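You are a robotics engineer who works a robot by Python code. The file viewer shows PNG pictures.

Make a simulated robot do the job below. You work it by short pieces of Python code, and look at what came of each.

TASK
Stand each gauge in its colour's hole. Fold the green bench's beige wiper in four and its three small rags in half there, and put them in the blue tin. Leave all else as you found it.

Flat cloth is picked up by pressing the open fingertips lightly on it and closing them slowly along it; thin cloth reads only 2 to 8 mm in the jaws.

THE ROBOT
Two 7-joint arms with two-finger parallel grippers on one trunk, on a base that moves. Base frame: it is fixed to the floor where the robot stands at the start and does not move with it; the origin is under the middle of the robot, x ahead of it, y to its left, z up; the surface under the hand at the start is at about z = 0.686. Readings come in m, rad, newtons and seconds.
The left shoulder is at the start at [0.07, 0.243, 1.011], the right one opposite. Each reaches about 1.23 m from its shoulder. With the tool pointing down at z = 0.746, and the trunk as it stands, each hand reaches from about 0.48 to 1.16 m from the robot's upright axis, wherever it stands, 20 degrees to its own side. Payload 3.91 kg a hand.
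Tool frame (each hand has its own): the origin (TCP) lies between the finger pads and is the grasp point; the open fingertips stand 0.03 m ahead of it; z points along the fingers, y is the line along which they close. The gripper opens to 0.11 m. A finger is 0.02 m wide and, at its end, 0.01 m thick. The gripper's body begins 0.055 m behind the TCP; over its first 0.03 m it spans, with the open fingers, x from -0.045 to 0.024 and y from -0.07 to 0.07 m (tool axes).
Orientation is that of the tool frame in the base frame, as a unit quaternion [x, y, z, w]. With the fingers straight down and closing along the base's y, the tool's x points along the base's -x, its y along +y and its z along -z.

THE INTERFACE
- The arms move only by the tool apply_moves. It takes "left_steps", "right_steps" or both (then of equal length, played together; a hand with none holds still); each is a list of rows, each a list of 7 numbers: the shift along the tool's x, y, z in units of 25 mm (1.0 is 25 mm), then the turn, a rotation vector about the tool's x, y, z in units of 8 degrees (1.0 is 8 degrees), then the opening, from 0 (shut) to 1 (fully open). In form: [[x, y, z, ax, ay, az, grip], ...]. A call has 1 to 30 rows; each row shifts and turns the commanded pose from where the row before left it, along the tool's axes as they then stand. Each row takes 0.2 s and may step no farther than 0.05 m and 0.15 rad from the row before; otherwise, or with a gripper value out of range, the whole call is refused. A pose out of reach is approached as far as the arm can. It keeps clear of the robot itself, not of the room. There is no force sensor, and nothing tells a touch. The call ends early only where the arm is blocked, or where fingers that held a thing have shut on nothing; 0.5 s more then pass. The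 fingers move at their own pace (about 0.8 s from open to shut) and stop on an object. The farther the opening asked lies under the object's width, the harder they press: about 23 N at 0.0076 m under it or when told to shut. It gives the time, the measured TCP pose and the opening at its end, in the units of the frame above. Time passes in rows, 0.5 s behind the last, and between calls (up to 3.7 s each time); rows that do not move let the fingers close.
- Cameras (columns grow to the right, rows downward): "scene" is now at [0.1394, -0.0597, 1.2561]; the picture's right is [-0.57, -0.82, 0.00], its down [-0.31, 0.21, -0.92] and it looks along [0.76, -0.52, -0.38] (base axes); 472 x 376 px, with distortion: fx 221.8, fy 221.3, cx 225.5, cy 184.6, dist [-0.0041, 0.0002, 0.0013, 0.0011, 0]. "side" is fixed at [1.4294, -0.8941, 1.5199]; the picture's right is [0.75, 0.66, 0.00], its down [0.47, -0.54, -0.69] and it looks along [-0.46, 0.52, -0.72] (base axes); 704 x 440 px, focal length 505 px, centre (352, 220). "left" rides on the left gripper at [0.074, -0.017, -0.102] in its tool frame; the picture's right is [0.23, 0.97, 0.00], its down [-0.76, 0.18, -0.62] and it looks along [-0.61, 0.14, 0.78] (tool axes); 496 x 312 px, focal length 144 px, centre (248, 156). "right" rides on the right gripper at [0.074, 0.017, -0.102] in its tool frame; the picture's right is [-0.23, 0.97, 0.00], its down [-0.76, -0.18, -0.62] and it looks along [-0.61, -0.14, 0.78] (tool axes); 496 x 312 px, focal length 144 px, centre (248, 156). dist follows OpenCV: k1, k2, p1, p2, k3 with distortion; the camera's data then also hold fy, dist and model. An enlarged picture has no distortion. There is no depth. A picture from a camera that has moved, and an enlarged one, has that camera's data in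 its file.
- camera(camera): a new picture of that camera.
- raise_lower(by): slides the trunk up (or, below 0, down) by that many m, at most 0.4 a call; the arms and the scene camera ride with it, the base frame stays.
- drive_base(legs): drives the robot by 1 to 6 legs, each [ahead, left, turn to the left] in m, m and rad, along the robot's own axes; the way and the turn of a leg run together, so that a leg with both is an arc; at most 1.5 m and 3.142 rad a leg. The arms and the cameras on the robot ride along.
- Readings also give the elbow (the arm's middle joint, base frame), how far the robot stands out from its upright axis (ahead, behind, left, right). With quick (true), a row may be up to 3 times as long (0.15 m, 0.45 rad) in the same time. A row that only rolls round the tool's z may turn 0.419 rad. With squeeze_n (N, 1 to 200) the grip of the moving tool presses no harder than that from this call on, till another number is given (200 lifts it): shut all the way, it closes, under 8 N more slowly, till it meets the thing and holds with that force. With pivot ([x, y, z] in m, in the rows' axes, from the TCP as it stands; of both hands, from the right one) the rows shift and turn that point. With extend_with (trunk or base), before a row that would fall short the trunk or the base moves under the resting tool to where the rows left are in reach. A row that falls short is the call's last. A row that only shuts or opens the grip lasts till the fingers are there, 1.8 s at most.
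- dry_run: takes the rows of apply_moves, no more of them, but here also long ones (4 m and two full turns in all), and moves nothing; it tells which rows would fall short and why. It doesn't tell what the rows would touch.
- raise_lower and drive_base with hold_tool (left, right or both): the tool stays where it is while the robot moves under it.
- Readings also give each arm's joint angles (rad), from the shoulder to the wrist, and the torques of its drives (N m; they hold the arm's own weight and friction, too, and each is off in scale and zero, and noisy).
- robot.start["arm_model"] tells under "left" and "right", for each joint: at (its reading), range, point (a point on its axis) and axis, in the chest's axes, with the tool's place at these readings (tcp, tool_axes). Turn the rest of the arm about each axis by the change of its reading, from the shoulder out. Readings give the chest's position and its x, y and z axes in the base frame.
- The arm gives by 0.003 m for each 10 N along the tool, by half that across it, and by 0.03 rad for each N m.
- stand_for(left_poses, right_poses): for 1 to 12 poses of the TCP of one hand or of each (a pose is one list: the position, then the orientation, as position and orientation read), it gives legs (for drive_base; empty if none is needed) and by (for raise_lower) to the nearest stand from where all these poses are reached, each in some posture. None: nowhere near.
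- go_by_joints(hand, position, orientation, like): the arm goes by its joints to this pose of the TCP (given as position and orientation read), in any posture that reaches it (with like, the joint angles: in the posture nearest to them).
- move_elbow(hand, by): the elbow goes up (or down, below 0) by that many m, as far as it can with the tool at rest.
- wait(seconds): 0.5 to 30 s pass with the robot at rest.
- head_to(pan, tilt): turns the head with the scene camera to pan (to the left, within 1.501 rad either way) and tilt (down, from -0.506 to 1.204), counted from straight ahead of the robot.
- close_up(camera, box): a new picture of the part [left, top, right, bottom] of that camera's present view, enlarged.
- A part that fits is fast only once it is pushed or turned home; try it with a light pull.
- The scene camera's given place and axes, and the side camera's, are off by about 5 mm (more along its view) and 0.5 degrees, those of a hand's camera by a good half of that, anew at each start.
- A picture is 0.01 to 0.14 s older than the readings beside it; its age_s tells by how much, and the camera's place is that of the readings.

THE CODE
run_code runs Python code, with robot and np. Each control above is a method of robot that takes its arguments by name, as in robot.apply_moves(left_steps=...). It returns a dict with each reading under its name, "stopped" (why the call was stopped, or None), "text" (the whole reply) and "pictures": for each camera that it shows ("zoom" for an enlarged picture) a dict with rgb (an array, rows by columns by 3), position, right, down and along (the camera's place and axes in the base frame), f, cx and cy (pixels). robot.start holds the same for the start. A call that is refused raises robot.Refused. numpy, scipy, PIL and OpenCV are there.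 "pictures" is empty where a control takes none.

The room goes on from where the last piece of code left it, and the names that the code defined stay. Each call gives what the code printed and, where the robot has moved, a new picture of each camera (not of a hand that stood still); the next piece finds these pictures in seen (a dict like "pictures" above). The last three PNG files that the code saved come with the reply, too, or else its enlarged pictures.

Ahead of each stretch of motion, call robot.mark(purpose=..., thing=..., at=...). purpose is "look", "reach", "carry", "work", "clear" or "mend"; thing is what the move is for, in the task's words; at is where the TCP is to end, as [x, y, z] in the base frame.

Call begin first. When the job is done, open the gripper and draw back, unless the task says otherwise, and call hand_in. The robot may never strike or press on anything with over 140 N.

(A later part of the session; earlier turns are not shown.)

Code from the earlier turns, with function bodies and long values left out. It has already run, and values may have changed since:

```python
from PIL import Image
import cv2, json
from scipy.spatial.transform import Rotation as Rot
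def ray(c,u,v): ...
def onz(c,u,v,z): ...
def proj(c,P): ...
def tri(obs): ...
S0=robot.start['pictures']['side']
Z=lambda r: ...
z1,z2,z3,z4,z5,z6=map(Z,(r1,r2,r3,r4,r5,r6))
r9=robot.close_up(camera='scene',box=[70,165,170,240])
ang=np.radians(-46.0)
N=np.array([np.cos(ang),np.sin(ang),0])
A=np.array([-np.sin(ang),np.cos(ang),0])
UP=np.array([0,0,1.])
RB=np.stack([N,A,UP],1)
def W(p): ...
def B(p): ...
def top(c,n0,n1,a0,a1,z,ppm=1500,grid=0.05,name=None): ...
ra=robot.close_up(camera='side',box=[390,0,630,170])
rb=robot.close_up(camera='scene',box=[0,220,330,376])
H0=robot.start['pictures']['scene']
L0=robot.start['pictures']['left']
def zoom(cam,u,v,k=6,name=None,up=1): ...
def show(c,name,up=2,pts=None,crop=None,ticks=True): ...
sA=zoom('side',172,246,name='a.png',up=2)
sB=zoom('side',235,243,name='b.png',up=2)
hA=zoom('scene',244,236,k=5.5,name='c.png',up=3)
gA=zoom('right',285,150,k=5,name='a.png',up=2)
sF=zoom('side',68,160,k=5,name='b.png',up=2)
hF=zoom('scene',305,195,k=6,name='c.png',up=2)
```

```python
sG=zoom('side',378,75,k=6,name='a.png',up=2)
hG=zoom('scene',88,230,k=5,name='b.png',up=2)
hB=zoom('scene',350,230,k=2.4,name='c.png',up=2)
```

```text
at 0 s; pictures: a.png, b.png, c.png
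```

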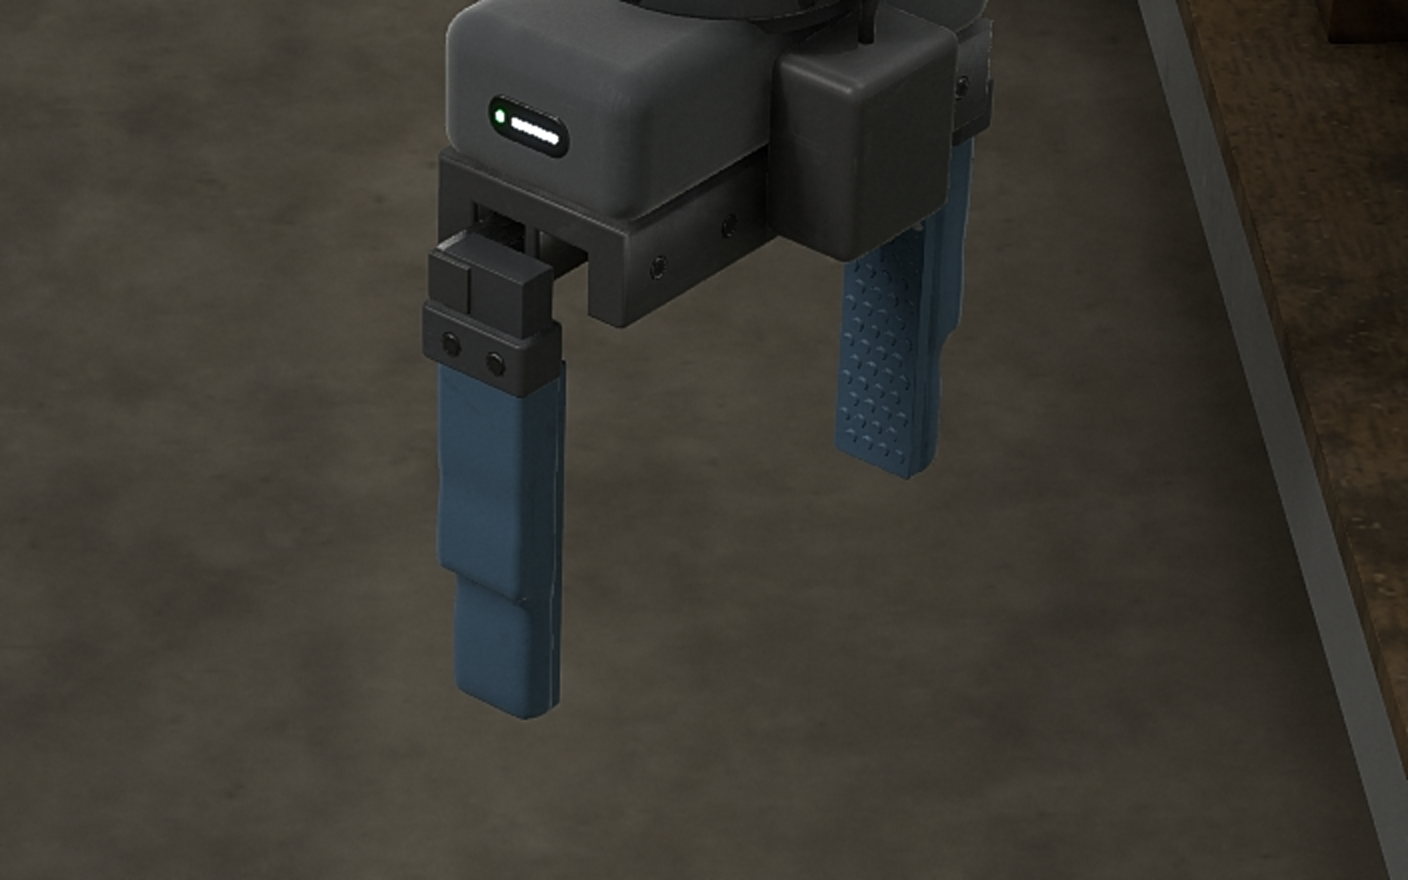

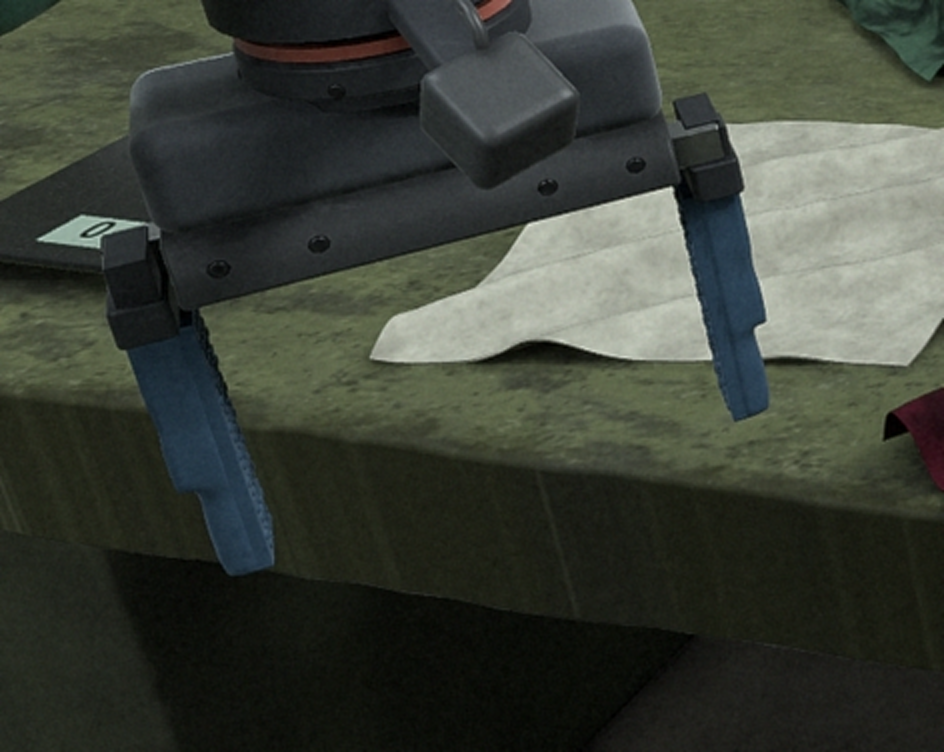

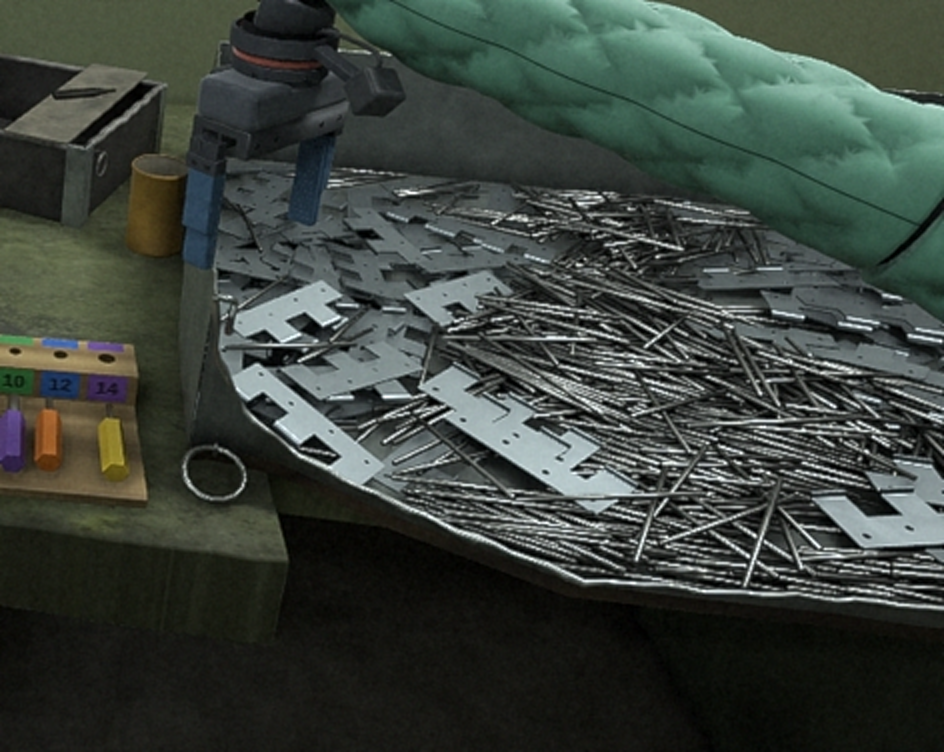

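```python
from scipy.optimize import least_squares
def blob(c,u,v,rad):
    g=c['rgb'].astype(float).mean(2)
    k=4
    x0,y0=int(u-rad),int(v-rad)
    p=cv2.resize(g[max(y0,0):int(v+rad),max(x0,0):int(u+rad)],None,fx=k,fy=k,interpolation=cv2.INTER_CUBIC)
    cy,cx=int((v-max(y0,0))*k),int((u-max(x0,0))*k)
    dark=np.percentile(p[cy-4:cy+4,cx-4:cx+4],70); br=np.percentile(p,75)
    m=(p<(dark+br)/2).astype(np.uint8)
    n,lab=cv2.connectedComponents(m); m=(lab==lab[cy,cx]).astype(np.uint8)
    cs,_=cv2.findContours(m,cv2.RETR_EXTERNAL,cv2.CHAIN_APPROX_NONE)
    ct=(cs[0][:,0].astype(np.float32)+0.5)/k+[max(x0,0),max(y0,0)]
    e=cv2.fitEllipse(ct.astype(np.float32))
    return np.array(e[0]),ct
cols=['purple','blue','green','red','orange','yellow','white']
dia=dict(zip(cols,[14,12,10,8,7,6,5]))
ho={}
def addh(c,cam,up,d,rad):
    for k,(u,v) in d.items():
        ce,ct=blob(c,u/up,v/up,rad); ho.setdefault(k,[]).append((cam,c,ce,ct))
addh(sA,'side',2,dict(purple=(357,621),blue=(595,602),green=(832,583),red=(1068,564),orange=(1302,545)),28)
addh(sB,'side',2,dict(green=(83,618),red=(319,599),orange=(553,581),yellow=(786,562),white=(1017,543)),24)
addh(hA,'scene',3,dict(white=(282,330),yellow=(432,342),orange=(583,353),red=(736,365),green=(890,377),blue=(1046,389),purple=(1204,401)),13)
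addh(gA,'right',2,dict(purple=(260,236),blue=(390,300),green=(511,359),red=(625,415),orange=(732,467)),20)
def pose(r,h): return np.array(r[h+'_position']),Rot.from_quat(r[h+'_orientation']).as_matrix()
PR0=pose(robot.start,'right');PL0=pose(robot.start,'left')
def corr(c,x):
    # x: shift (cam axes) and rotvec (cam axes)
    M=np.stack([c['right'],c['down'],c['along']],1)
    U,_,Vt=np.linalg.svd(M);M=U@Vt
    M2=M@Rot.from_rotvec(x[3:]).as_matrix()
    d=dict(c);d['position']=c['position']+M@x[:3];d['right'],d['down'],d['along']=M2.T
    return d
OB=[] # (cam,c,uv,kind,data,sigma px)
for k,l in ho.items():
    for cam,c,ce,ct in l: OB.append((cam,c,ce,'pt','h_'+k,0.3))
def tip(cam,c,uv,up,P,loc,s=1.0): OB.append((cam,c,np.array(uv)/up,'fix',P[0]+P[1]@np.array(loc),s))
tip('side',sF,(1085,466),2,PR0,(-.01,.055,.03),1.5);tip('side',sF,(1029,425),2,PR0,(.01,.055,.03),1.5);tip('side',sF,(532,759),2,PR0,(-.01,-.055,.03),1.5)
tip('scene',hF,(554,402),2,PR0,(-.01,-.055,.03));tip('scene',hF,(612,422),2,PR0,(.01,-.055,.03))
tip('side',sG,(835,448),2,PL0,(.01,.055,.03),2);tip('side',sG,(908,480),2,PL0,(-.01,.055,.03),2);tip('side',sG,(560,703),2,PL0,(-.01,-.055,.03),2)
tip('scene',hG,(735,422),2,PL0,(.01,-.055,.03),2)
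def scr(cam,c,uv,up,P,sg,s=0.7): OB.append((cam,c,np.array(uv)/up,'scr',(P,sg),s))
for uv,j in [((392,360),-2),((510,303),-1),((785,172),1),((892,119),2)]: scr('side',sF,uv,2,PR0,(-1,j))
for uv,j in [((477,217),2),((526,201),1),((639,163),-1),((683,149),-2)]: scr('scene',hF,uv,2,PR0,(1,j))
for uv,j in [((658,267),-2),((729,225),-1),((962,88),2)]: scr('side',sG,uv,2,PL0,(-1,j),2)
for uv,j in [((218,269),2),((319,244),1),((547,187),-1),((636,165),-2)]: scr('scene',hG,uv,2,PL0,(1,j),2)
def pt(name,*obs,s=0.7):
    for cam,c,uv,up in obs: OB.append((cam,c,np.array(uv)/up,'pt',name,s))
pt('blkFR',('side',sA,(236,522),2),('scene',hA,(1312,463),3))
pt('blkBR',('side',sA,(179,748),2),('scene',hA,(1295,355),3))
pt('blkFL',('side',sB,(1162,427),2),('scene',hA,(173,373),3))
pt('blkBL',('side',sB,(1162,642),2),('scene',hA,(206,274),3))
pt('brdFR',('side',sA,(410,152),2),('scene',hA,(1343,885),3),s=1.5)
pt('brdFL',('side',sB,(1181,74),2),('scene',hA,(78,766),3),s=1.5)
pt('y1',('side',sA,(413,349),2),('scene',hA,(1248,608),3));pt('y2',('side',sA,(472,344),2),('scene',hA,(1202,605),3))
pt('o1',('side',sA,(693,348),2),('scene',hA,(1031,578),3),('right',gA,(563,81),2));pt('o2',('side',sA,(752,343),2),('scene',hA,(987,575),3),('right',gA,(598,102),2))
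pt('w1',('side',sB,(337,334),2),('scene',hA,(744,567),3));pt('w2',('side',sB,(395,329),2),('scene',hA,(700,564),3))
pt('g1',('side',sB,(999,283),2),('scene',hA,(259,527),3));pt('g2',('side',sB,(1056,278),2),('scene',hA,(217,524),3))
pt('wipFL',('side',z3,(83,131),1),('scene',hG,(908,365),2),s=1)
pt('wipBL',('side',z3,(173,405),1),('scene',Z(r9),(392,198),1),s=1)
pt('bin',('side',sF,(1015,650),2),('scene',hF,(373,598),2),s=3)
CAL={k:np.zeros(6) for k in ['side','scene','right','left']}
def BA(verbose=True):
    global PT,SCR
    names=sorted({o[4] for o in OB if o[3]=='pt'})
    P0=[tri([(corr(o[1],CAL[o[0]]),*o[2]) for o in OB if o[3]=='pt' and o[4]==n])[0] for n in names]
    cams=list(CAL)
    x0=np.concatenate([np.concatenate([CAL[k] for k in cams]),[0.023,0.03,0.05,-0.063],np.ravel(P0)])
    def f(x,detail=False):
        res=[]
        for cam,c,uv,kind,d,s in OB:
            cc=corr(c,x[6*cams.index(cam):][:6])
            if kind=='pt': P=x[28+3*names.index(d):][:3]
            elif kind=='fix': P=d
            else:
                (p,R),(sx,j)=d; P=p+R@np.array([sx*x[24],np.sign(j)*x[24+abs(j)],x[27]])
            res.append((proj(cc,P)-uv)/s)
        if detail: return res
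        pr=[x[0:3]/[.004,.004,.007],x[3:6]/.007,x[6:9]/[.004,.004,.007],x[9:12]/.007,x[12:15]/.003,x[15:18]/.004,x[18:21]/.003,x[21:24]/.004]
        return np.concatenate(res+pr)
    s=least_squares(f,x0,x_scale=0.001,loss='soft_l1',f_scale=2)
    for i,k in enumerate(cams): CAL[k]=s.x[6*i:6*i+6]
    PT={n:s.x[28+3*i:31+3*i] for i,n in enumerate(names)};SCR=s.x[24:28]
    if verbose:
        print(CAL,SCR,s.cost)
        for o,r in zip(OB,f(s.x,True)):
            if np.abs(r).max()>1.5: print(o[0],o[3],o[4] if o[3]=='pt' else o[2],r*o[5])
BA()
for n,p in PT.items(): print(n,B(p))
C=lambda cam,c: corr(c,CAL[cam])
for k,l in ho.items():
    cam,c,ce,ct=l[0]; P=np.array([onz(C(cam,c),*q,PT['h_'+k][2]) for q in ct]); print(k,2000*np.linalg.norm(P-P.mean(0),axis=1).mean())
```

```text
{'side': array([-0.0005, -0.004 , -0.007 , -0.0007, -0.0017, -0.0033]), 'scene': array([ 0.0024,  0.0048,  0.0053, -0.0043,  0.0056,  0.0042]), 'right': array([-0.0012,  0.0003, -0.0047,  0.0003, -0.0002,  0.0049]), 'left': array([-0.,  0.,  0., -0., -0., -0.])} [ 0.023   0.0252  0.0459 -0.064 ] 16.11210974140826
side fix [266.  379.5] [ 2.5711 -2.0569]
bin [ 0.8627 -0.0574  0.8548]
blkBL [0.9757 0.2767 0.727 ]
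blkBR [ 0.9929 -0.0128  0.7261]
blkFL [0.9264 0.2735 0.7271]
blkFR [ 0.9432 -0.0158  0.7262]
brdFL [0.8072 0.2663 0.6962]
brdFR [ 0.8241 -0.0224  0.6951]
g1 [0.8799 0.2396 0.7161]
g2 [0.8791 0.25   0.7161]
h_blue [0.9642 0.0505 0.7261]
h_green [0.9618 0.0904 0.7262]
h_orange [0.957  0.1702 0.7265]
h_purple [0.9666 0.0105 0.7259]
h_red [0.9594 0.1303 0.7264]
h_white [0.9522 0.2501 0.7268]
h_yellow [0.9546 0.2102 0.7266]
o1 [0.896  0.0506 0.7155]
o2 [0.8954 0.0613 0.7158]
w1 [0.887  0.1199 0.7158]
w2 [0.8863 0.1304 0.7158]
wipBL [1.1088 0.6464 0.6905]
wipFL [0.8788 0.6269 0.6901]
y1 [0.894  0.     0.7156]
y2 [0.8933 0.0105 0.7156]
purple 14.77963409260772
blue 12.80098503990999
green 10.797835339435172
red 8.762766567399584
orange 7.767102466678739
yellow 6.746000896868801
white 5.75224327673395
at 0 s; pictures: none, as the robot has not moved
```

```python
# hex corner index: angle about axis; (lateral +a, up)
GP={'yellow':(sA,[((413,349),0,120),((472,344),0,60),((519,376),0,0),((505,411),0,-60),((402,385),0,180),((463,130),1,120),((521,124),1,60),((566,156),1,0)]),
'orange':(sA,[((693,348),0,120),((752,343),0,60),((795,375),0,0),((781,408),0,-60),((680,383),0,180),((742,128),1,120),((800,122),1,60),((842,154),1,0)]),
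'purple':(sA,[((862,316),0,120),((919,310),0,60),((964,341),0,0),((849,352),0,180),((898,98),1,120),((954,92),1,60),((996,123),1,0)]),
'white':(sB,[((337,334),0,120),((395,329),0,60),((436,360),0,0),((321,369),0,180),((364,115),1,120),((420,110),1,60),((461,140),1,0)]),
'blue':(sB,[((558,317),0,120),((615,312),0,60),((656,343),0,0),((542,353),0,180),((580,99),1,120),((634,94),1,60),((674,125),1,0)]),
'green':(sB,[((999,283),0,120),((1056,278),0,60),((1092,308),0,0),((980,318),0,180),((1005,67),1,120),((1059,63),1,60),((1096,93),1,0)]),
'red':(sB,[((759,184),0,120),((817,180),0,60),((850,211),0,0),((736,221),0,180),((770,403),1,120),((829,400),1,60),((864,428),1,0),((746,440),1,180)])}
def gpt(x,i,k,e,an):
    r,L=x[0],x[1]; n,a,ps=x[2+3*i:5+3*i]
    d=np.array([np.cos(ps),np.sin(ps),0]);l=np.array([-np.sin(ps),np.cos(ps),0]);sg=-1 if k=='red' else 1
    return W(np.array([n,a,0.7157-r*0.866])-sg*e*L*d+r*(np.cos(np.radians(an))*l+np.sin(np.radians(an))*UP))
def f(x):
    return np.concatenate([proj(C('side',GP[k][0]),gpt(x,i,k,e,an))-np.array(uv)/2 for i,k in enumerate(GP) for uv,e,an in GP[k][1]])
x0=np.array([.0105,.05]+[0.88,0.1,0]*7)
s=least_squares(f,x0,x_scale=0.001);print(s.x[:2],np.abs(s.fun).max(),s.fun.std())
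G={}
for i,k in enumerate(GP):
    n,a,ps=s.x[2+3*i:5+3*i];G[k]=(np.array([n,a,0.7157-s.x[0]*.866]),ps);print(k,G[k][0],np.degrees(ps))
zc=G['red'][0][2]
print('tips',B(onz(C('side',sB),140/2,491/2,zc)),B(onz(C('side',sB),591/2,458/2,zc)),B(onz(C('scene',hA),398/3,722/3,zc)))
print('back',B(onz(C('scene',hA),708/3,748/3,zc)),B(onz(C('side',sB),805/2,433/2,zc)))
print('boardz', B(tri([(C('side',sA),325/2,512/2),(C('scene',hA),1303/3,565/3)])[0]))
print('bin base',B(onz(C('side',sA),145/2,452/2,.686)),B(onz(C('side',sA),5/2,870/2,.686)),'ring',B(onz(C('side',sA),228/2,270/2,.69)))
for p in [(240,400),(400,505),(585,582),(940,605)]: print([B(onz(C('scene',hB),p[0]/2,p[1]/2,z)) for z in (0.75,0.8,0.85)])
print('bench edge',B(onz(C('scene',hA),10/3,862/3,.686)),B(onz(C('scene',hA),1400/3,1055/3,.686)),B(onz(C('side',sA),50/2,76/2,.686)),B(onz(C('side',sB),1400/2,35/2,.686)))
show(seen['right'] if 'right' in globals().get('seen',{}) else robot.start['pictures']['right'],'a.png',3)
```

```text
[0.0105 0.0559] 1.6647227146645207 0.72843726630657
yellow [0.8939 0.0058 0.7066] 3.9533053469267663
orange [0.8957 0.0563 0.7066] 2.3330719352901665
purple [0.8891 0.0853 0.7066] 3.7360413386492874
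white [0.8864 0.1253 0.7066] 3.7928637107661953
blue [0.884  0.1651 0.7066] 3.5703454647297623
green [0.8789 0.2449 0.7066] 3.646956632596217
red [0.8519 0.1979 0.7066] 8.012759475823987
tips [0.9155 0.0873 0.7066] [0.9111 0.1674 0.7066] [0.8243 0.1934 0.7066]
back [0.8289 0.1215 0.7066] [0.9068 0.2055 0.7066]
boardz [ 0.9249 -0.0128  0.7074]
bin base [ 0.8905 -0.0581  0.686 ] [ 0.9864 -0.0569  0.686 ] ring [ 0.8488 -0.0523  0.69  ]
[array([ 0.8891, -0.0903,  0.75  ]), array([ 0.8145, -0.0756,  0.8   ]), array([ 0.7398, -0.0608,  0.85  ])]
[array([ 0.7841, -0.1834,  0.75  ]), array([ 0.72  , -0.1594,  0.8   ]), array([ 0.6558, -0.1353,  0.85  ])]
[array([ 0.7314, -0.2788,  0.75  ]), array([ 0.6725, -0.2452,  0.8   ]), array([ 0.6137, -0.2116,  0.85  ])]
[array([ 0.7526, -0.4825,  0.75  ]), array([ 0.6916, -0.4285,  0.8   ]), array([ 0.6306, -0.3745,  0.85  ])]
bench edge [0.7838 0.2758 0.686 ] [ 0.7824 -0.0328  0.686 ] [ 0.7913 -0.1025  0.686 ] [0.788  0.3074 0.686 ]
at 0 s; pictures: a.png
```

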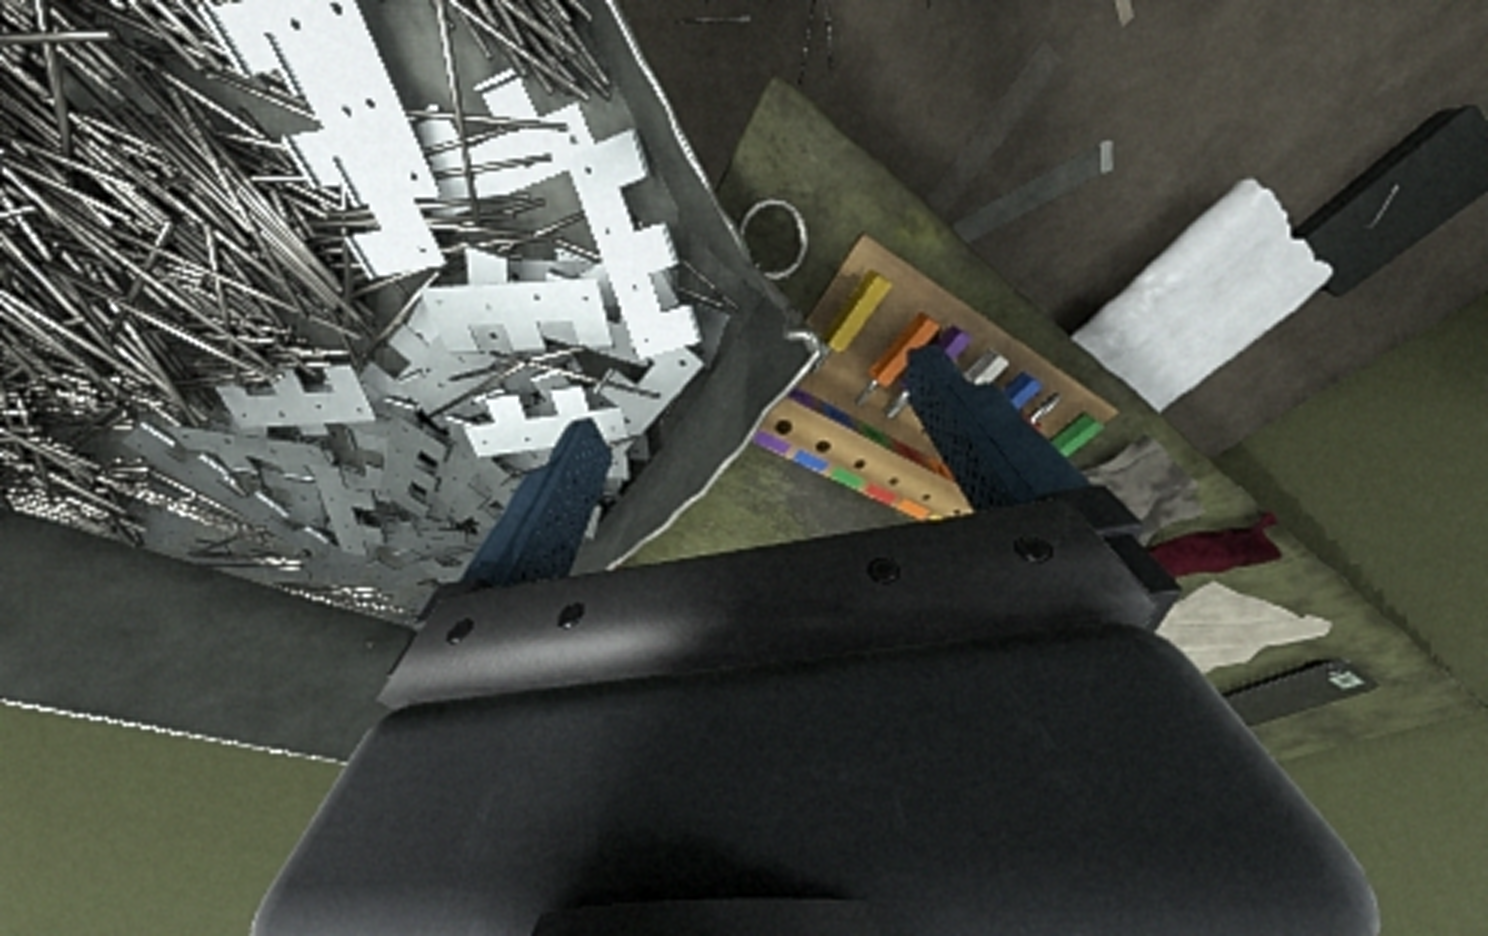

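```python
from scipy.spatial.transform import Slerp
def Rz(d): return Rot.from_euler('z',d,degrees=True).as_matrix()
def Ry(d): return Rot.from_euler('y',d,degrees=True).as_matrix()
def Rx(d): return Rot.from_euler('x',d,degrees=True).as_matrix()
RD=np.diag([-1.,1,-1])
def ori(yaw,pitch=0,roll=0):
    # bench frame; pitch>0: fingers point away from the robot
    return RB@Rz(yaw)@Ry(-pitch)@Rx(roll)@RD
CMD={'right':[PR0[0].copy(),RD.copy(),1.0],'left':[PL0[0].copy(),RD.copy(),1.0]}
def plan(start,wps,blend=0.3):
    # wps: (p,R,grip,vmax[,wmax]) ; returns list of poses, one per row
    P=[np.array(start[0])]+[np.array(w[0]) for w in wps];Rs=[start[1]]+[w[1] for w in wps];g=[start[2]]+[w[2] for w in wps]
    T=[0]
    for i,w in enumerate(wps):
        wm=w[4] if len(w)>4 else 0.62
        d=np.linalg.norm(P[i+1]-P[i]);an=Rot.from_matrix(Rs[i].T@Rs[i+1]).magnitude()
        T.append(T[-1]+max(d/w[3],an/wm,0.2))
    T=np.array(T);n=int(np.ceil(T[-1]/0.2-1e-6));T*=n*0.2/T[-1]
    sl=Slerp(T,Rot.from_matrix(Rs));out=[]
    for k in range(1,n+1):
        t=k*0.2
        h=min(blend/2,t,T[-1]-t);ts=np.clip(t+np.linspace(-h,h,7),0,T[-1])
        p=np.array([np.interp(ts,T,np.array(P)[:,j]).mean() for j in range(3)])
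        out.append((p,sl(ts).mean().as_matrix(),float(np.interp(t,T,g))))
    return out
def rows_of(start,poses):
    p,R=start[0],start[1];rows=[]
    for q,Q,g in poses:
        rows.append([float(v) for v in (*(R.T@(q-p)/0.025),*(Rot.from_matrix(R.T@Q).as_rotvec()/np.radians(8)),min(max(g,0),1))]);p,R=q,Q
    return rows
def dry(hand,wps,start=None):
    s=CMD[hand];ps=[(w[0],w[1],w[2]) for w in wps]
    r=robot.dry_run(**{hand+'_steps':rows_of(s,ps)});print(r['text']);return r
LAST=robot.start
def report(r,hands):
    for h in hands:
        p,R=pose(r,h)
        print(h,'B',B(p),'err mm',B(p-CMD[h][0])*1000,'rot err deg',np.degrees(B(Rot.from_matrix(R@CMD[h][1].T).as_rotvec())),'w',r[h+'_width'],'elbow',B(r[h+'_elbow']),'q',r[h+'_joint angles'])
    print('t',r['time_s'],'stopped',r['stopped'],'chest',r['chest position'])
def play(d,**kw):
    global LAST
    n=max(len(v) for v in d.values())
    d={h:list(v)+[v[-1]]*(n-len(v)) for h,v in d.items()}
    for i in range(0,n,30):
        a={h+'_steps':rows_of(CMD[h],v[i:i+30]) for h,v in d.items()}
        r=robot.apply_moves(**a,**kw);LAST=r
        for h,v in d.items():
            e=v[i:i+30][-1];CMD[h]=[e[0].copy(),e[1].copy(),e[2]]
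        if r['stopped']:
            print('STOPPED',r['text']);report(r,d)
            for h in d: CMD[h][:2]=pose(r,h)
            raise RuntimeError('stopped')
    report(r,d);return r
def go(hand,wps,blend=0.3,**kw): return play({hand:plan(CMD[hand],wps,blend)},**kw)
def grip(hand,g,n=1,**kw): return play({hand:[(CMD[hand][0],CMD[hand][1],g)]*n},**kw)
def mark(purpose,thing,at): robot.mark(purpose=purpose,thing=thing,at=[float(v) for v in at])
FLOOR=0.697;LH=0.0575;LP=0.027
def pickpose(k):
    c,ps=G[k];d=np.array([np.cos(ps),np.sin(ps),0])
    if k=='red':
        R=ori(np.degrees(ps),-30);tipc=c+d*0.036;tipc[2]=FLOOR+0.002+0.005
    else:
        R=ori(np.degrees(ps),75);tipc=c-d*(LH-0.021);tipc[2]=FLOOR+0.0025+0.0097
    return W(tipc)-0.03*R[:,2],R
def inhand(k,p,R):
    c,ps=G[k];d=W([np.cos(ps),np.sin(ps),0])*(-1 if k=='red' else 1)
    s=R.T@(W(c)-p);s[1]=0;ax=R.T@d;ax[1]=0;ax/=np.linalg.norm(ax)
    return s,ax     # shoulder centre, axis (to the tip) in tool frame
def inspose(k,s,ax,h,yaw=3.4):
    # pin tip h above the hole's mouth
    R0=ori(yaw,60 if k=='red' else -15)
    v=R0@ax;w=np.cross(v,-UP);R=Rot.from_rotvec(w/np.linalg.norm(w)*np.arcsin(np.linalg.norm(w)) if np.linalg.norm(w)>1e-9 else [0,0,0]).as_matrix()@R0
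    return PT['h_'+k]+UP*h-R@(s+ax*LP),R
seq=[]
for k in ['red','green','blue','white','purple','orange','yellow']:
    p,R=pickpose(k);s,ax=inhand(k,p,R);q,Q=inspose(k,s,ax,-LP)
    print(k,B(p),s,ax,B(q))
    seq.append([(p+UP*0.05,R,.3),(p,R,.3),(p+UP*0.1,R,.3),(q+UP*0.06,Q,.3),(q,Q,.3),(q+UP*0.05,Q,.3)])
r=dry('right',seq[0]+seq[1]+seq[2]);print(r.keys())
r=dry('right',seq[3]+seq[4]+seq[6])
```

```text
red [0.9024 0.205  0.73  ] [0.0325 0.     0.0458] [0.866 0.    0.5  ] [0.936  0.1289 0.7774]
green [0.8136 0.2407 0.717 ] [-0.0069  0.      0.0659] [-0.2588  0.      0.9659] [0.9721 0.091  0.7917]
blue [0.8186 0.161  0.717 ] [-0.0069  0.      0.0659] [-0.2588  0.      0.9659] [0.9745 0.0511 0.7916]
white [0.821 0.121 0.717] [-0.0069  0.      0.0659] [-0.2588  0.      0.9659] [0.9626 0.2507 0.7922]
purple [0.8238 0.0811 0.717 ] [-0.0069  0.      0.0659] [-0.2588  0.      0.9659] [0.9769 0.0111 0.7914]
orange [0.8303 0.0536 0.717 ] [-0.0069  0.      0.0659] [-0.2588  0.      0.9659] [0.9673 0.1709 0.7919]
yellow [0.8286 0.0013 0.717 ] [-0.0069  0.      0.0659] [-0.2588  0.      0.9659] [0.965  0.2108 0.7921]
every row is in reach
dict_keys(['stopped', 'text', 'every row is in reach', 'pictures'])
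every row is in reach
at 0 s; pictures: scene, side
```

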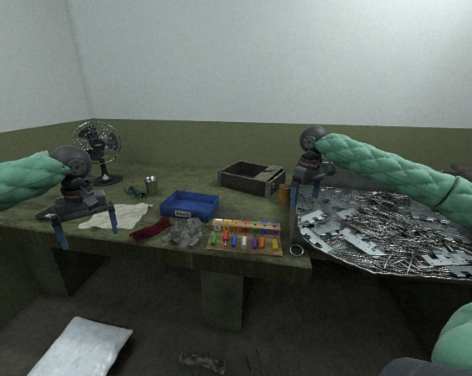

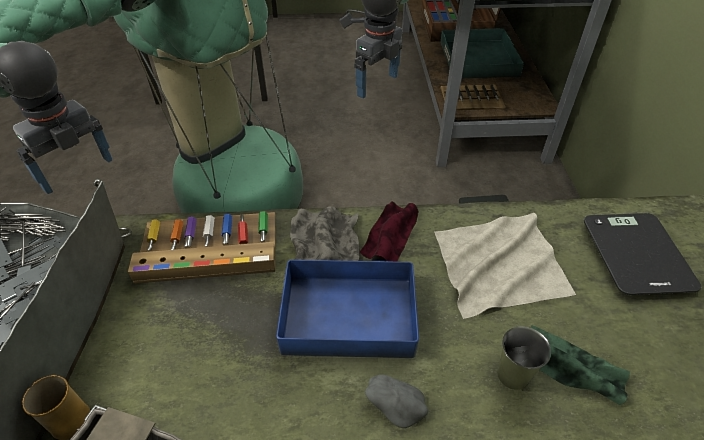

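```python
AM=robot.start['arm_model']
def fk(h,q,r=None):
    r=r or LAST;m=AM[h];Cp=np.array(r['chest position']);CR=np.array(r['chest axes']).T
    R=np.eye(3);t=np.zeros(3);pts=[];axs=[]
    for i in range(7):
        p=R@np.array(m['point'][i])+t;a=R@np.array(m['axis'][i]);a/=np.linalg.norm(a)
        pts.append(Cp+CR@p);axs.append(CR@a)
        Q=Rot.from_rotvec(a*(q[i]-m['at'][i])).as_matrix();R=Q@R;t=Q@(t-p)+p
    return Cp+CR@(R@np.array(m['tcp'])+t),CR@R@np.array(m['tool_axes']).T,np.array(pts),np.array(axs)
def track(h,q,poses,r=None):
    q=np.array(q,float);out=[];rg=np.array(AM[h]['range'])
    for P,R,*_ in poses:
        for it in range(12):
            p,Q,pts,axs=fk(h,q,r)
            e=np.r_[P-p,0.3*Rot.from_matrix(R@Q.T).as_rotvec()]
            J=np.vstack([np.cross(axs,p-pts).T,0.3*axs.T])
            w=np.ones(7)
            for _ in range(2):
                dq=w*((J*w).T@np.linalg.solve((J*w)@(J*w).T+1e-5*np.eye(6),e))
                w[((q+dq<rg[:,0]+.03)|(q+dq>rg[:,1]-.03))]=0
            q=q+dq*min(1,0.2/np.abs(dq).max())
            if np.linalg.norm(e)<1e-4:break
        out.append((q.copy(),fk(h,q,r),np.linalg.norm(e)))
    return out
p,R,pts,_=fk('right',robot.start['right_joint angles']);print(p,pts[3],R)
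q=robot.start['right_joint angles'];st=CMD['right']
for sq in seq:
    for j,w in enumerate(sq):
        o=track('right',q,plan(st,[(*w,0.2)]));q=o[-1][0];st=w
        if j in(1,4):
            pts=B(o[-1][1][2]);e,wr=pts[3],pts[5]
            seg=np.linspace(e,wr,30);d=np.linalg.norm(np.stack([np.maximum(0.86-seg[:,0],0),np.maximum(seg[:,1]+0.057,0),np.maximum(seg[:,2]-0.855,0)],1),axis=1).min()
            print(j,q.round(2),'elbow',e.round(2),'wrist',wr.round(2),'bin',d.round(3),round(o[-1][2],4))
```

```text
[ 0.549  -0.6876  0.9297] [ 0.0747 -0.784   0.9878] [[-1.     -0.0004  0.0071]
 [-0.0003  1.     -0.0061]
 [-0.0071 -0.0061 -1.    ]]
1 [-1.11  2.31  0.52  1.38  2.5  -1.36  0.73] elbow [ 0.75 -0.13  1.15] wrist [1.   0.22 0.89] bin 0.195 0.0
4 [-0.74  2.33  0.08  2.03  0.5  -1.06  2.38] elbow [ 0.7  -0.19  1.26] wrist [0.77 0.12 0.87] bin 0.18 0.0
1 [-1.1   2.53  0.34  2.09  0.42 -1.58  2.62] elbow [ 0.73 -0.03  1.19] wrist [0.63 0.23 0.77] bin 0.269 0.0
4 [-0.86  2.14  0.39  1.46  2.25 -1.29  0.79] elbow [ 0.72 -0.25  1.18] wrist [1.02 0.09 0.98] bin 0.181 0.0
1 [-1.03  2.42  0.23  2.18  0.31 -1.58  2.64] elbow [ 0.73 -0.1   1.19] wrist [0.64 0.15 0.77] bin 0.229 0.0
4 [-0.76  2.15  0.24  1.48  2.3  -1.25  0.72] elbow [ 0.71 -0.26  1.2 ] wrist [1.02 0.05 0.98] bin 0.163 0.0
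1 [-0.98  2.38  0.14  2.22  0.25 -1.57  2.67] elbow [ 0.73 -0.12  1.2 ] wrist [0.64 0.11 0.77] bin 0.216 0.0
4 [-1.04  2.38  0.51  1.3   2.4  -1.26  0.84] elbow [ 0.74 -0.11  1.19] wrist [1.01 0.25 0.98] bin 0.262 0.0
1 [-0.93  2.39  0.02  2.25  0.2  -1.55  2.74] elbow [ 0.72 -0.13  1.22] wrist [0.64 0.07 0.77] bin 0.21 0.0
4 [-0.68  2.18  0.06  1.49  2.38 -1.19  0.62] elbow [ 0.7  -0.26  1.23] wrist [1.03 0.01 0.98] bin 0.14 0.0
1 [-0.9   2.27  0.02  2.25  0.14 -1.55  2.64] elbow [ 0.73 -0.19  1.2 ] wrist [0.65 0.05 0.77] bin 0.196 0.0
4 [-0.92  2.32  0.34  1.39  2.43 -1.21  0.76] elbow [ 0.72 -0.16  1.21] wrist [1.02 0.17 0.98] bin 0.233 0.0
1 [-0.79  2.15 -0.12  2.29  0.   -1.52  2.59] elbow [ 0.71 -0.27  1.19] wrist [ 0.65 -0.01  0.77] bin 0.198 0.0
4 [-0.96  2.37  0.38  1.35  2.46 -1.21  0.78] elbow [ 0.73 -0.12  1.21] wrist [1.01 0.21 0.98] bin 0.254 0.0
at 0 s; pictures: none, as the robot has not moved
```

```python
gw=lambda w: w/0.11
p,R=pickpose('red')
mark('reach','red gauge',p)
r=go('right',[(W([0.89,0.09,0.905]),ori(24,-14),gw(0.05),0.2),(p+UP*0.09,R,gw(0.028),0.2),(p+UP*0.025,R,gw(0.028),0.12)],blend=0.5)
def toolpts(P,w): return [P[0]+P[1]@np.array([sx*.01,sy*w/2,.03]) for sx in(-1,1) for sy in(-1,1)]
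def look(P3,k=6,cams=('side','scene'),up=2,extra=None,names='abc'):
    out={}
    for cam,nm in zip(cams,names):
        base=robot.camera(camera=cam)['pictures'][cam]
        u,v=proj(C(cam,base),P3);c=zoom(cam,u,v,k if cam in('side','scene') else min(k,4));out[cam]=c
        show(c,nm+'.png',up,pts=None if extra is None else proj(C(cam,c),np.array(extra)))
    return out
v=look(p,cams=('side','scene','right'),extra=toolpts(pose(r,'right'),r['right_width']))
```

```text
right B [0.9022 0.2047 0.7544] err mm [-0.1516 -0.2603 -0.5808] rot err deg [-0.0665 -0.1464  0.0906] w 0.0286 elbow [ 0.7463 -0.1716  1.143 ] q [-1.1, 2.232, 0.646, 1.424, 2.386, -1.431, 0.819]
t 2.7 stopped None chest [0.0109, -0.0033, 1.0101]
at 3 s; pictures: scene, right, side, a.png, b.png, c.png
```

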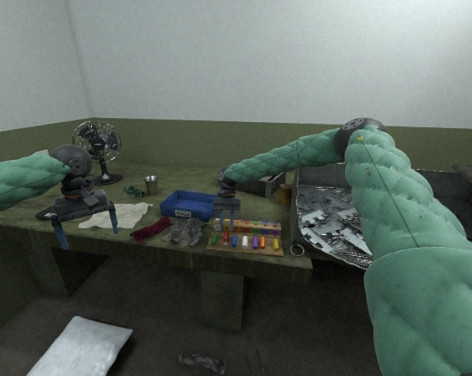

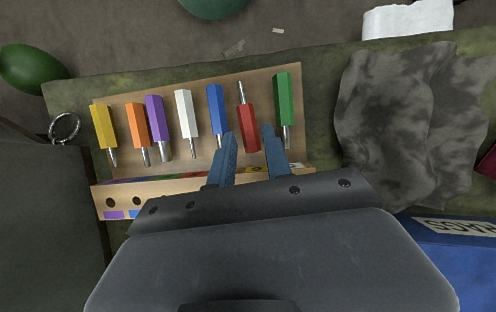

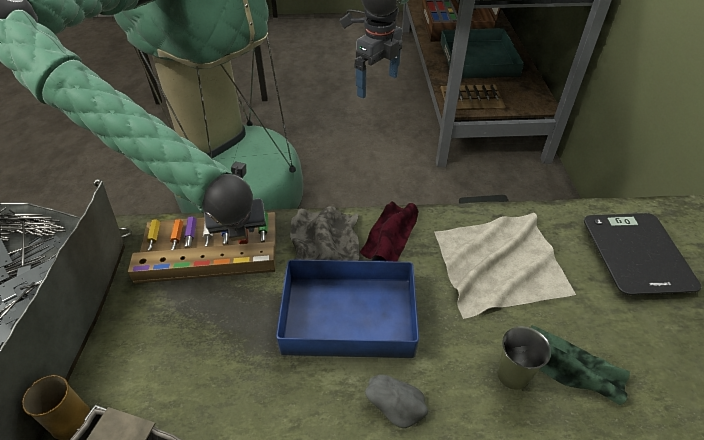

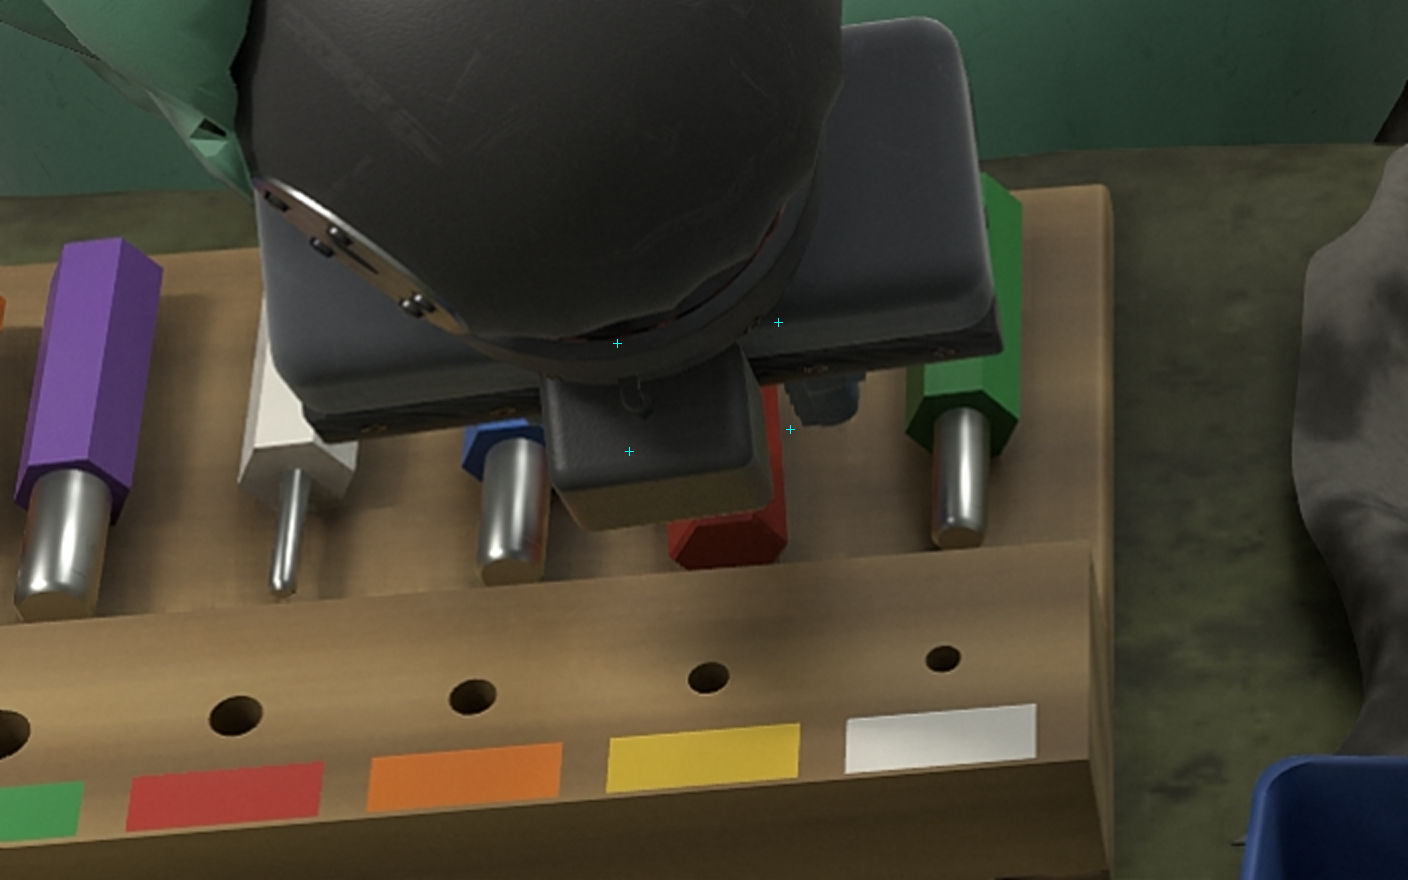

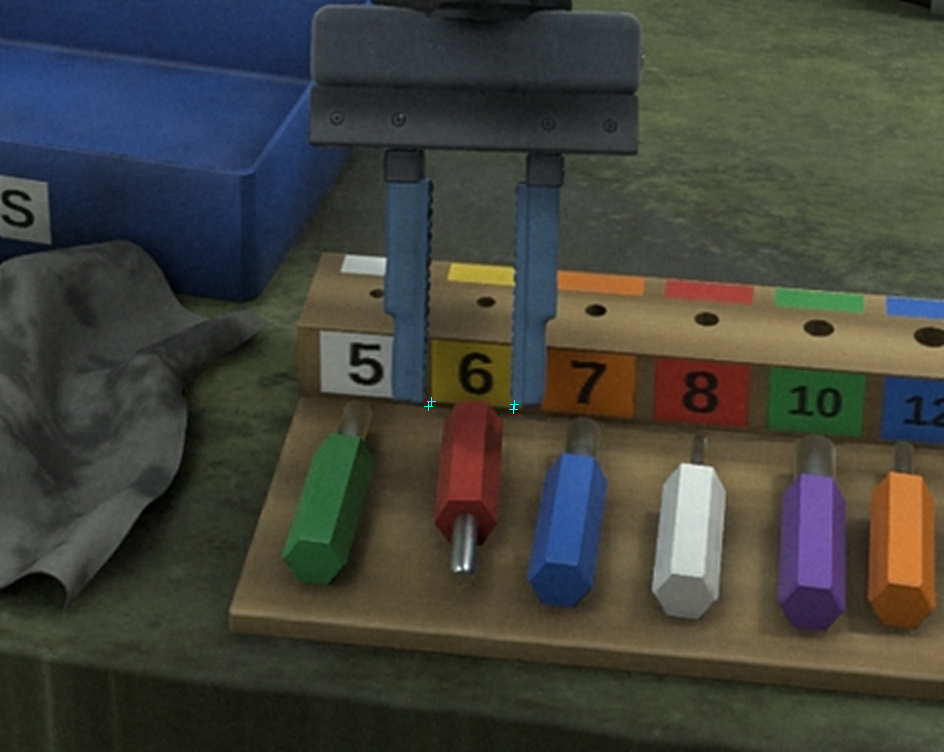

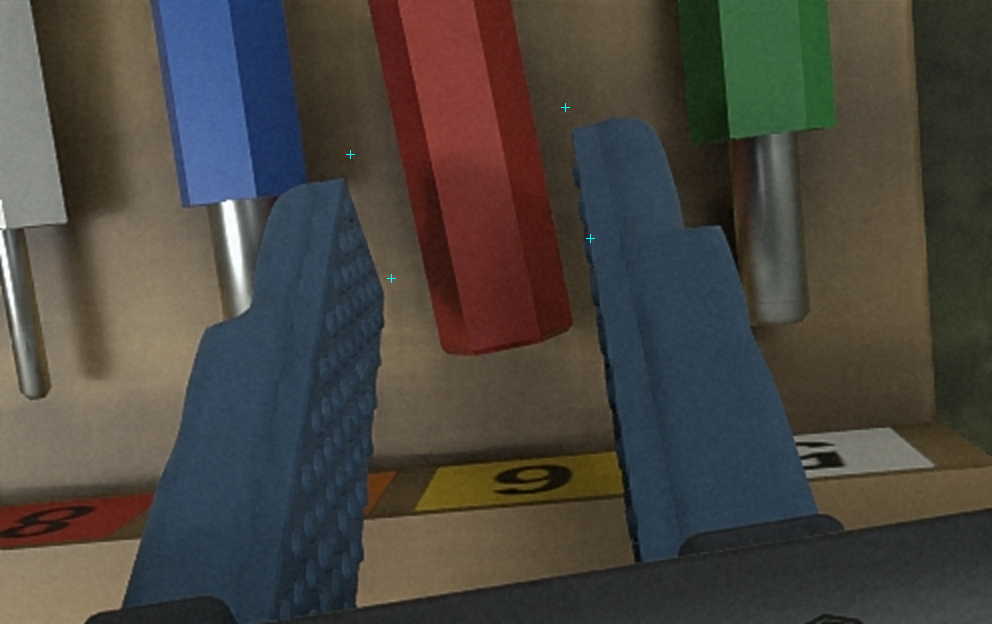

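```python
P1=pose(r,'right');w1=r['right_width'];v1=v
gB=zoom('right',150,170,k=3,name='a.png',up=2)
gC=zoom('right',285,140,k=2.5,name='b.png',up=2)
```

```text
at 3 s; pictures: a.png, b.png
```

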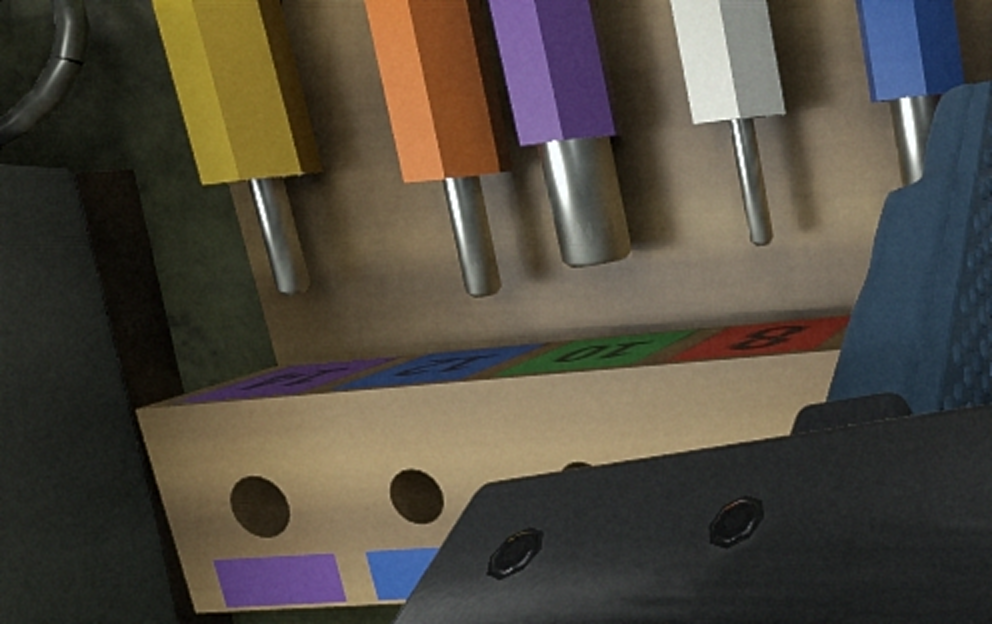

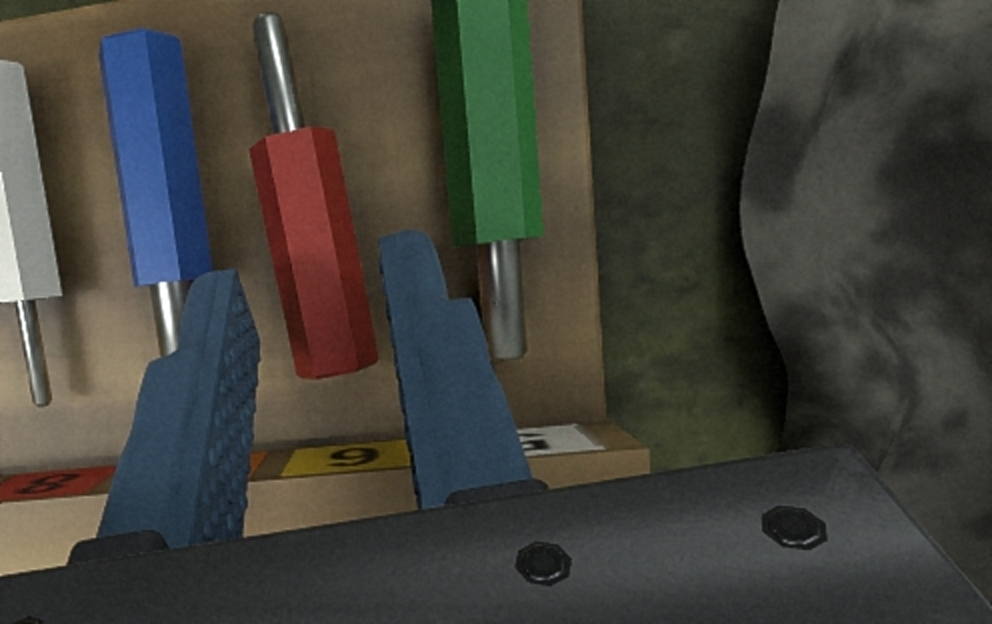

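```python
for k,uv in dict(purple=(260,506),blue=(416,496)).items():
    ce,ct=blob(gB,uv[0]/2,uv[1]/2,20);OB.append(('right',gB,ce,'pt','h_'+k,0.7))
pt('blkFR',('right',gB,(136,409),2),s=1);pt('blkBR',('right',gB,(196,612),2),s=1);pt('blkFL',('right',gC,(649,448),2),s=1)
pt('y1',('right',gB,(202,185),2),s=1);pt('y2',('right',gB,(241,181),2),s=1);pt('o1',('right',gB,(404,183),2),s=1);pt('o2',('right',gB,(444,179),2),s=1)
pt('w1',('right',gB,(694,125),2),s=1);pt('w2',('right',gB,(738,119),2),s=1);pt('g1',('right',gC,(476,243),2),s=1);pt('g2',('right',gC,(525,238),2),s=1)
pt('flR',('right',gB,(279,366),2),('side',sA,(325,512),2),s=30)
scr('right',gB,(515,553),2,P1,(1,-2),3);scr('right',gB,(736,521),2,P1,(1,-1),3);scr('right',gC,(543,563),2,P1,(1,1),3);scr('right',gC,(794,527),2,P1,(1,2),3)
for uv,j in [((337,118),2),((399,119),1),((548,124),-1),((610,126),-2)]: scr('scene',v1['scene'],uv,2,P1,(1,j),1)
for uv,j in [((375,428),-2),((503,413),-1),((816,369),1),((943,352),2)]: scr('side',v1['side'],uv,2,P1,(-1,j),2)
tip('right',v1['right'],(345,178),2,P1,(.01,-w1/2,.03),6);tip('right',v1['right'],(573,129),2,P1,(.01,w1/2,.03),6)
BA()
for n,p_ in PT.items(): print(n,B(p_))
for c,uv in [(gB,(279,366)),(gC,(607,421))]:
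    o,d=ray(C('right',c),uv[0]/2,uv[1]/2)
    nn=W([np.cos(np.radians(3.4)),np.sin(np.radians(3.4)),0]);t=(PT['blkFR']-o)@nn/(d@nn);print('block foot',B(o+t*d))
```

```text
{'side': array([-0.0038, -0.0007, -0.0055,  0.0019,  0.0002, -0.001 ]), 'scene': array([ 0.0001,  0.0015,  0.006 , -0.0096,  0.0087,  0.0027]), 'right': array([-0.0008, -0.0027, -0.0045, -0.0019, -0.0013,  0.0064]), 'left': array([-0.,  0., -0.,  0.,  0.,  0.])} [ 0.023   0.0252  0.0459 -0.0639] 29.69342307499559
side fix [266.  379.5] [ 2.3914 -1.0205]
scene fix [277. 201.] [-1.9566 -2.1889]
scene fix [306. 211.] [-2.1549 -0.145 ]
bin [ 0.8619 -0.0577  0.8546]
blkBL [0.9744 0.2753 0.7256]
blkBR [ 0.9912 -0.0139  0.7254]
blkFL [0.925  0.2722 0.7257]
blkFR [ 0.9414 -0.0168  0.7254]
brdFL [0.8061 0.2654 0.6955]
brdFR [ 0.8226 -0.023   0.6949]
flR [ 0.9332 -0.0042  0.7108]
g1 [0.8787 0.2384 0.7152]
g2 [0.8782 0.2489 0.7153]
h_blue [0.9626 0.0494 0.7253]
h_green [0.9603 0.0893 0.7253]
h_orange [0.9557 0.169  0.7255]
h_purple [0.9649 0.0095 0.7252]
h_red [0.958  0.1291 0.7254]
h_white [0.9509 0.2488 0.7255]
h_yellow [0.9533 0.2089 0.7255]
o1 [0.8945 0.0497 0.7148]
o2 [0.894  0.0603 0.7152]
w1 [0.8858 0.119  0.7151]
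w2 [0.8851 0.1294 0.7153]
wipBL [1.1078 0.6447 0.6875]
wipFL [0.878  0.6256 0.6883]
y1 [ 0.8925 -0.0007  0.715 ]
y2 [0.8919 0.0098 0.7151]
block foot [ 0.9414 -0.0163  0.6947]
block foot [0.9243 0.2709 0.6991]
at 3 s; pictures: none, as the robot has not moved
```

```python
def gpt(x,i,k,e,an):
    r,L=x[0],x[1]; n,a,ps=x[2+3*i:5+3*i]
    d=np.array([np.cos(ps),np.sin(ps),0]);l=np.array([-np.sin(ps),np.cos(ps),0]);sg=-1 if k=='red' else 1
    return W(np.array([n,a,0.7152-x[-1]*0.866])-sg*e*L*d+r*np.cos(np.radians(an))*l+x[-1]*np.sin(np.radians(an))*UP)
def f(x):
    return np.concatenate([proj(C('side',GP[k][0]),gpt(x,i,k,e,an))-np.array(uv)/2 for i,k in enumerate(GP) for uv,e,an in GP[k][1]])
s=least_squares(f,np.array([.0105,.05]+[0.88,0.1,0]*7+[.0105]),x_scale=0.001);print(s.x[:2],s.x[-1],np.abs(s.fun).max(),s.fun.std())
for i,k in enumerate(GP):
    n,a,ps=s.x[2+3*i:5+3*i];G[k]=(np.array([n,a,0.7152-s.x[-1]*.866]),ps);print(k,G[k][0],np.degrees(ps))
FLOOR=0.6965
p,R=pickpose('red');print(B(p))
r=go('right',[(p+UP*0.012,R,gw(0.028),0.06),(p,R,gw(0.028),0.05)])
Pg=pose(r,'right')
r=grip('right',gw(0.010))
Pg2=pose(r,'right')
v=look(p,cams=('scene','right'))
```

```text
[0.0105 0.056 ] 0.01054430457029864 1.6301050803109547 0.7322946322590143
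yellow [0.8924 0.0051 0.7061] 3.842677039178945
orange [0.8943 0.0554 0.7061] 2.2171217483830863
purple [0.8878 0.0845 0.7061] 3.609281871171073
white [0.8852 0.1244 0.7061] 3.6588199105056884
blue [0.8829 0.1641 0.7061] 3.429705412362469
green [0.8781 0.2439 0.7061] 3.4921825484833615
red [0.8509 0.197  0.7061] 7.85953252614208
[0.9014 0.2039 0.7295]
right B [0.9004 0.2041 0.7318] err mm [-0.9943  0.1685  2.3192] rot err deg [-0.1303 -0.0212  0.2175] w 0.0286 elbow [ 0.749  -0.1659  1.134 ] q [-1.131, 2.236, 0.644, 1.419, 2.384, -1.403, 0.808]
t 4.4 stopped None chest [0.0107, -0.0032, 1.0101]
right B [0.8998 0.2038 0.7315] err mm [-1.5549 -0.1241  2.0192] rot err deg [-0.0817  0.1276  0.1991] w 0.0202 elbow [ 0.749  -0.1659  1.134 ] q [-1.131, 2.236, 0.644, 1.421, 2.384, -1.405, 0.808]
t 5.0 stopped None chest [0.0108, -0.0032, 1.0101]
at 5 s; pictures: scene, right, side, a.png, b.png
```

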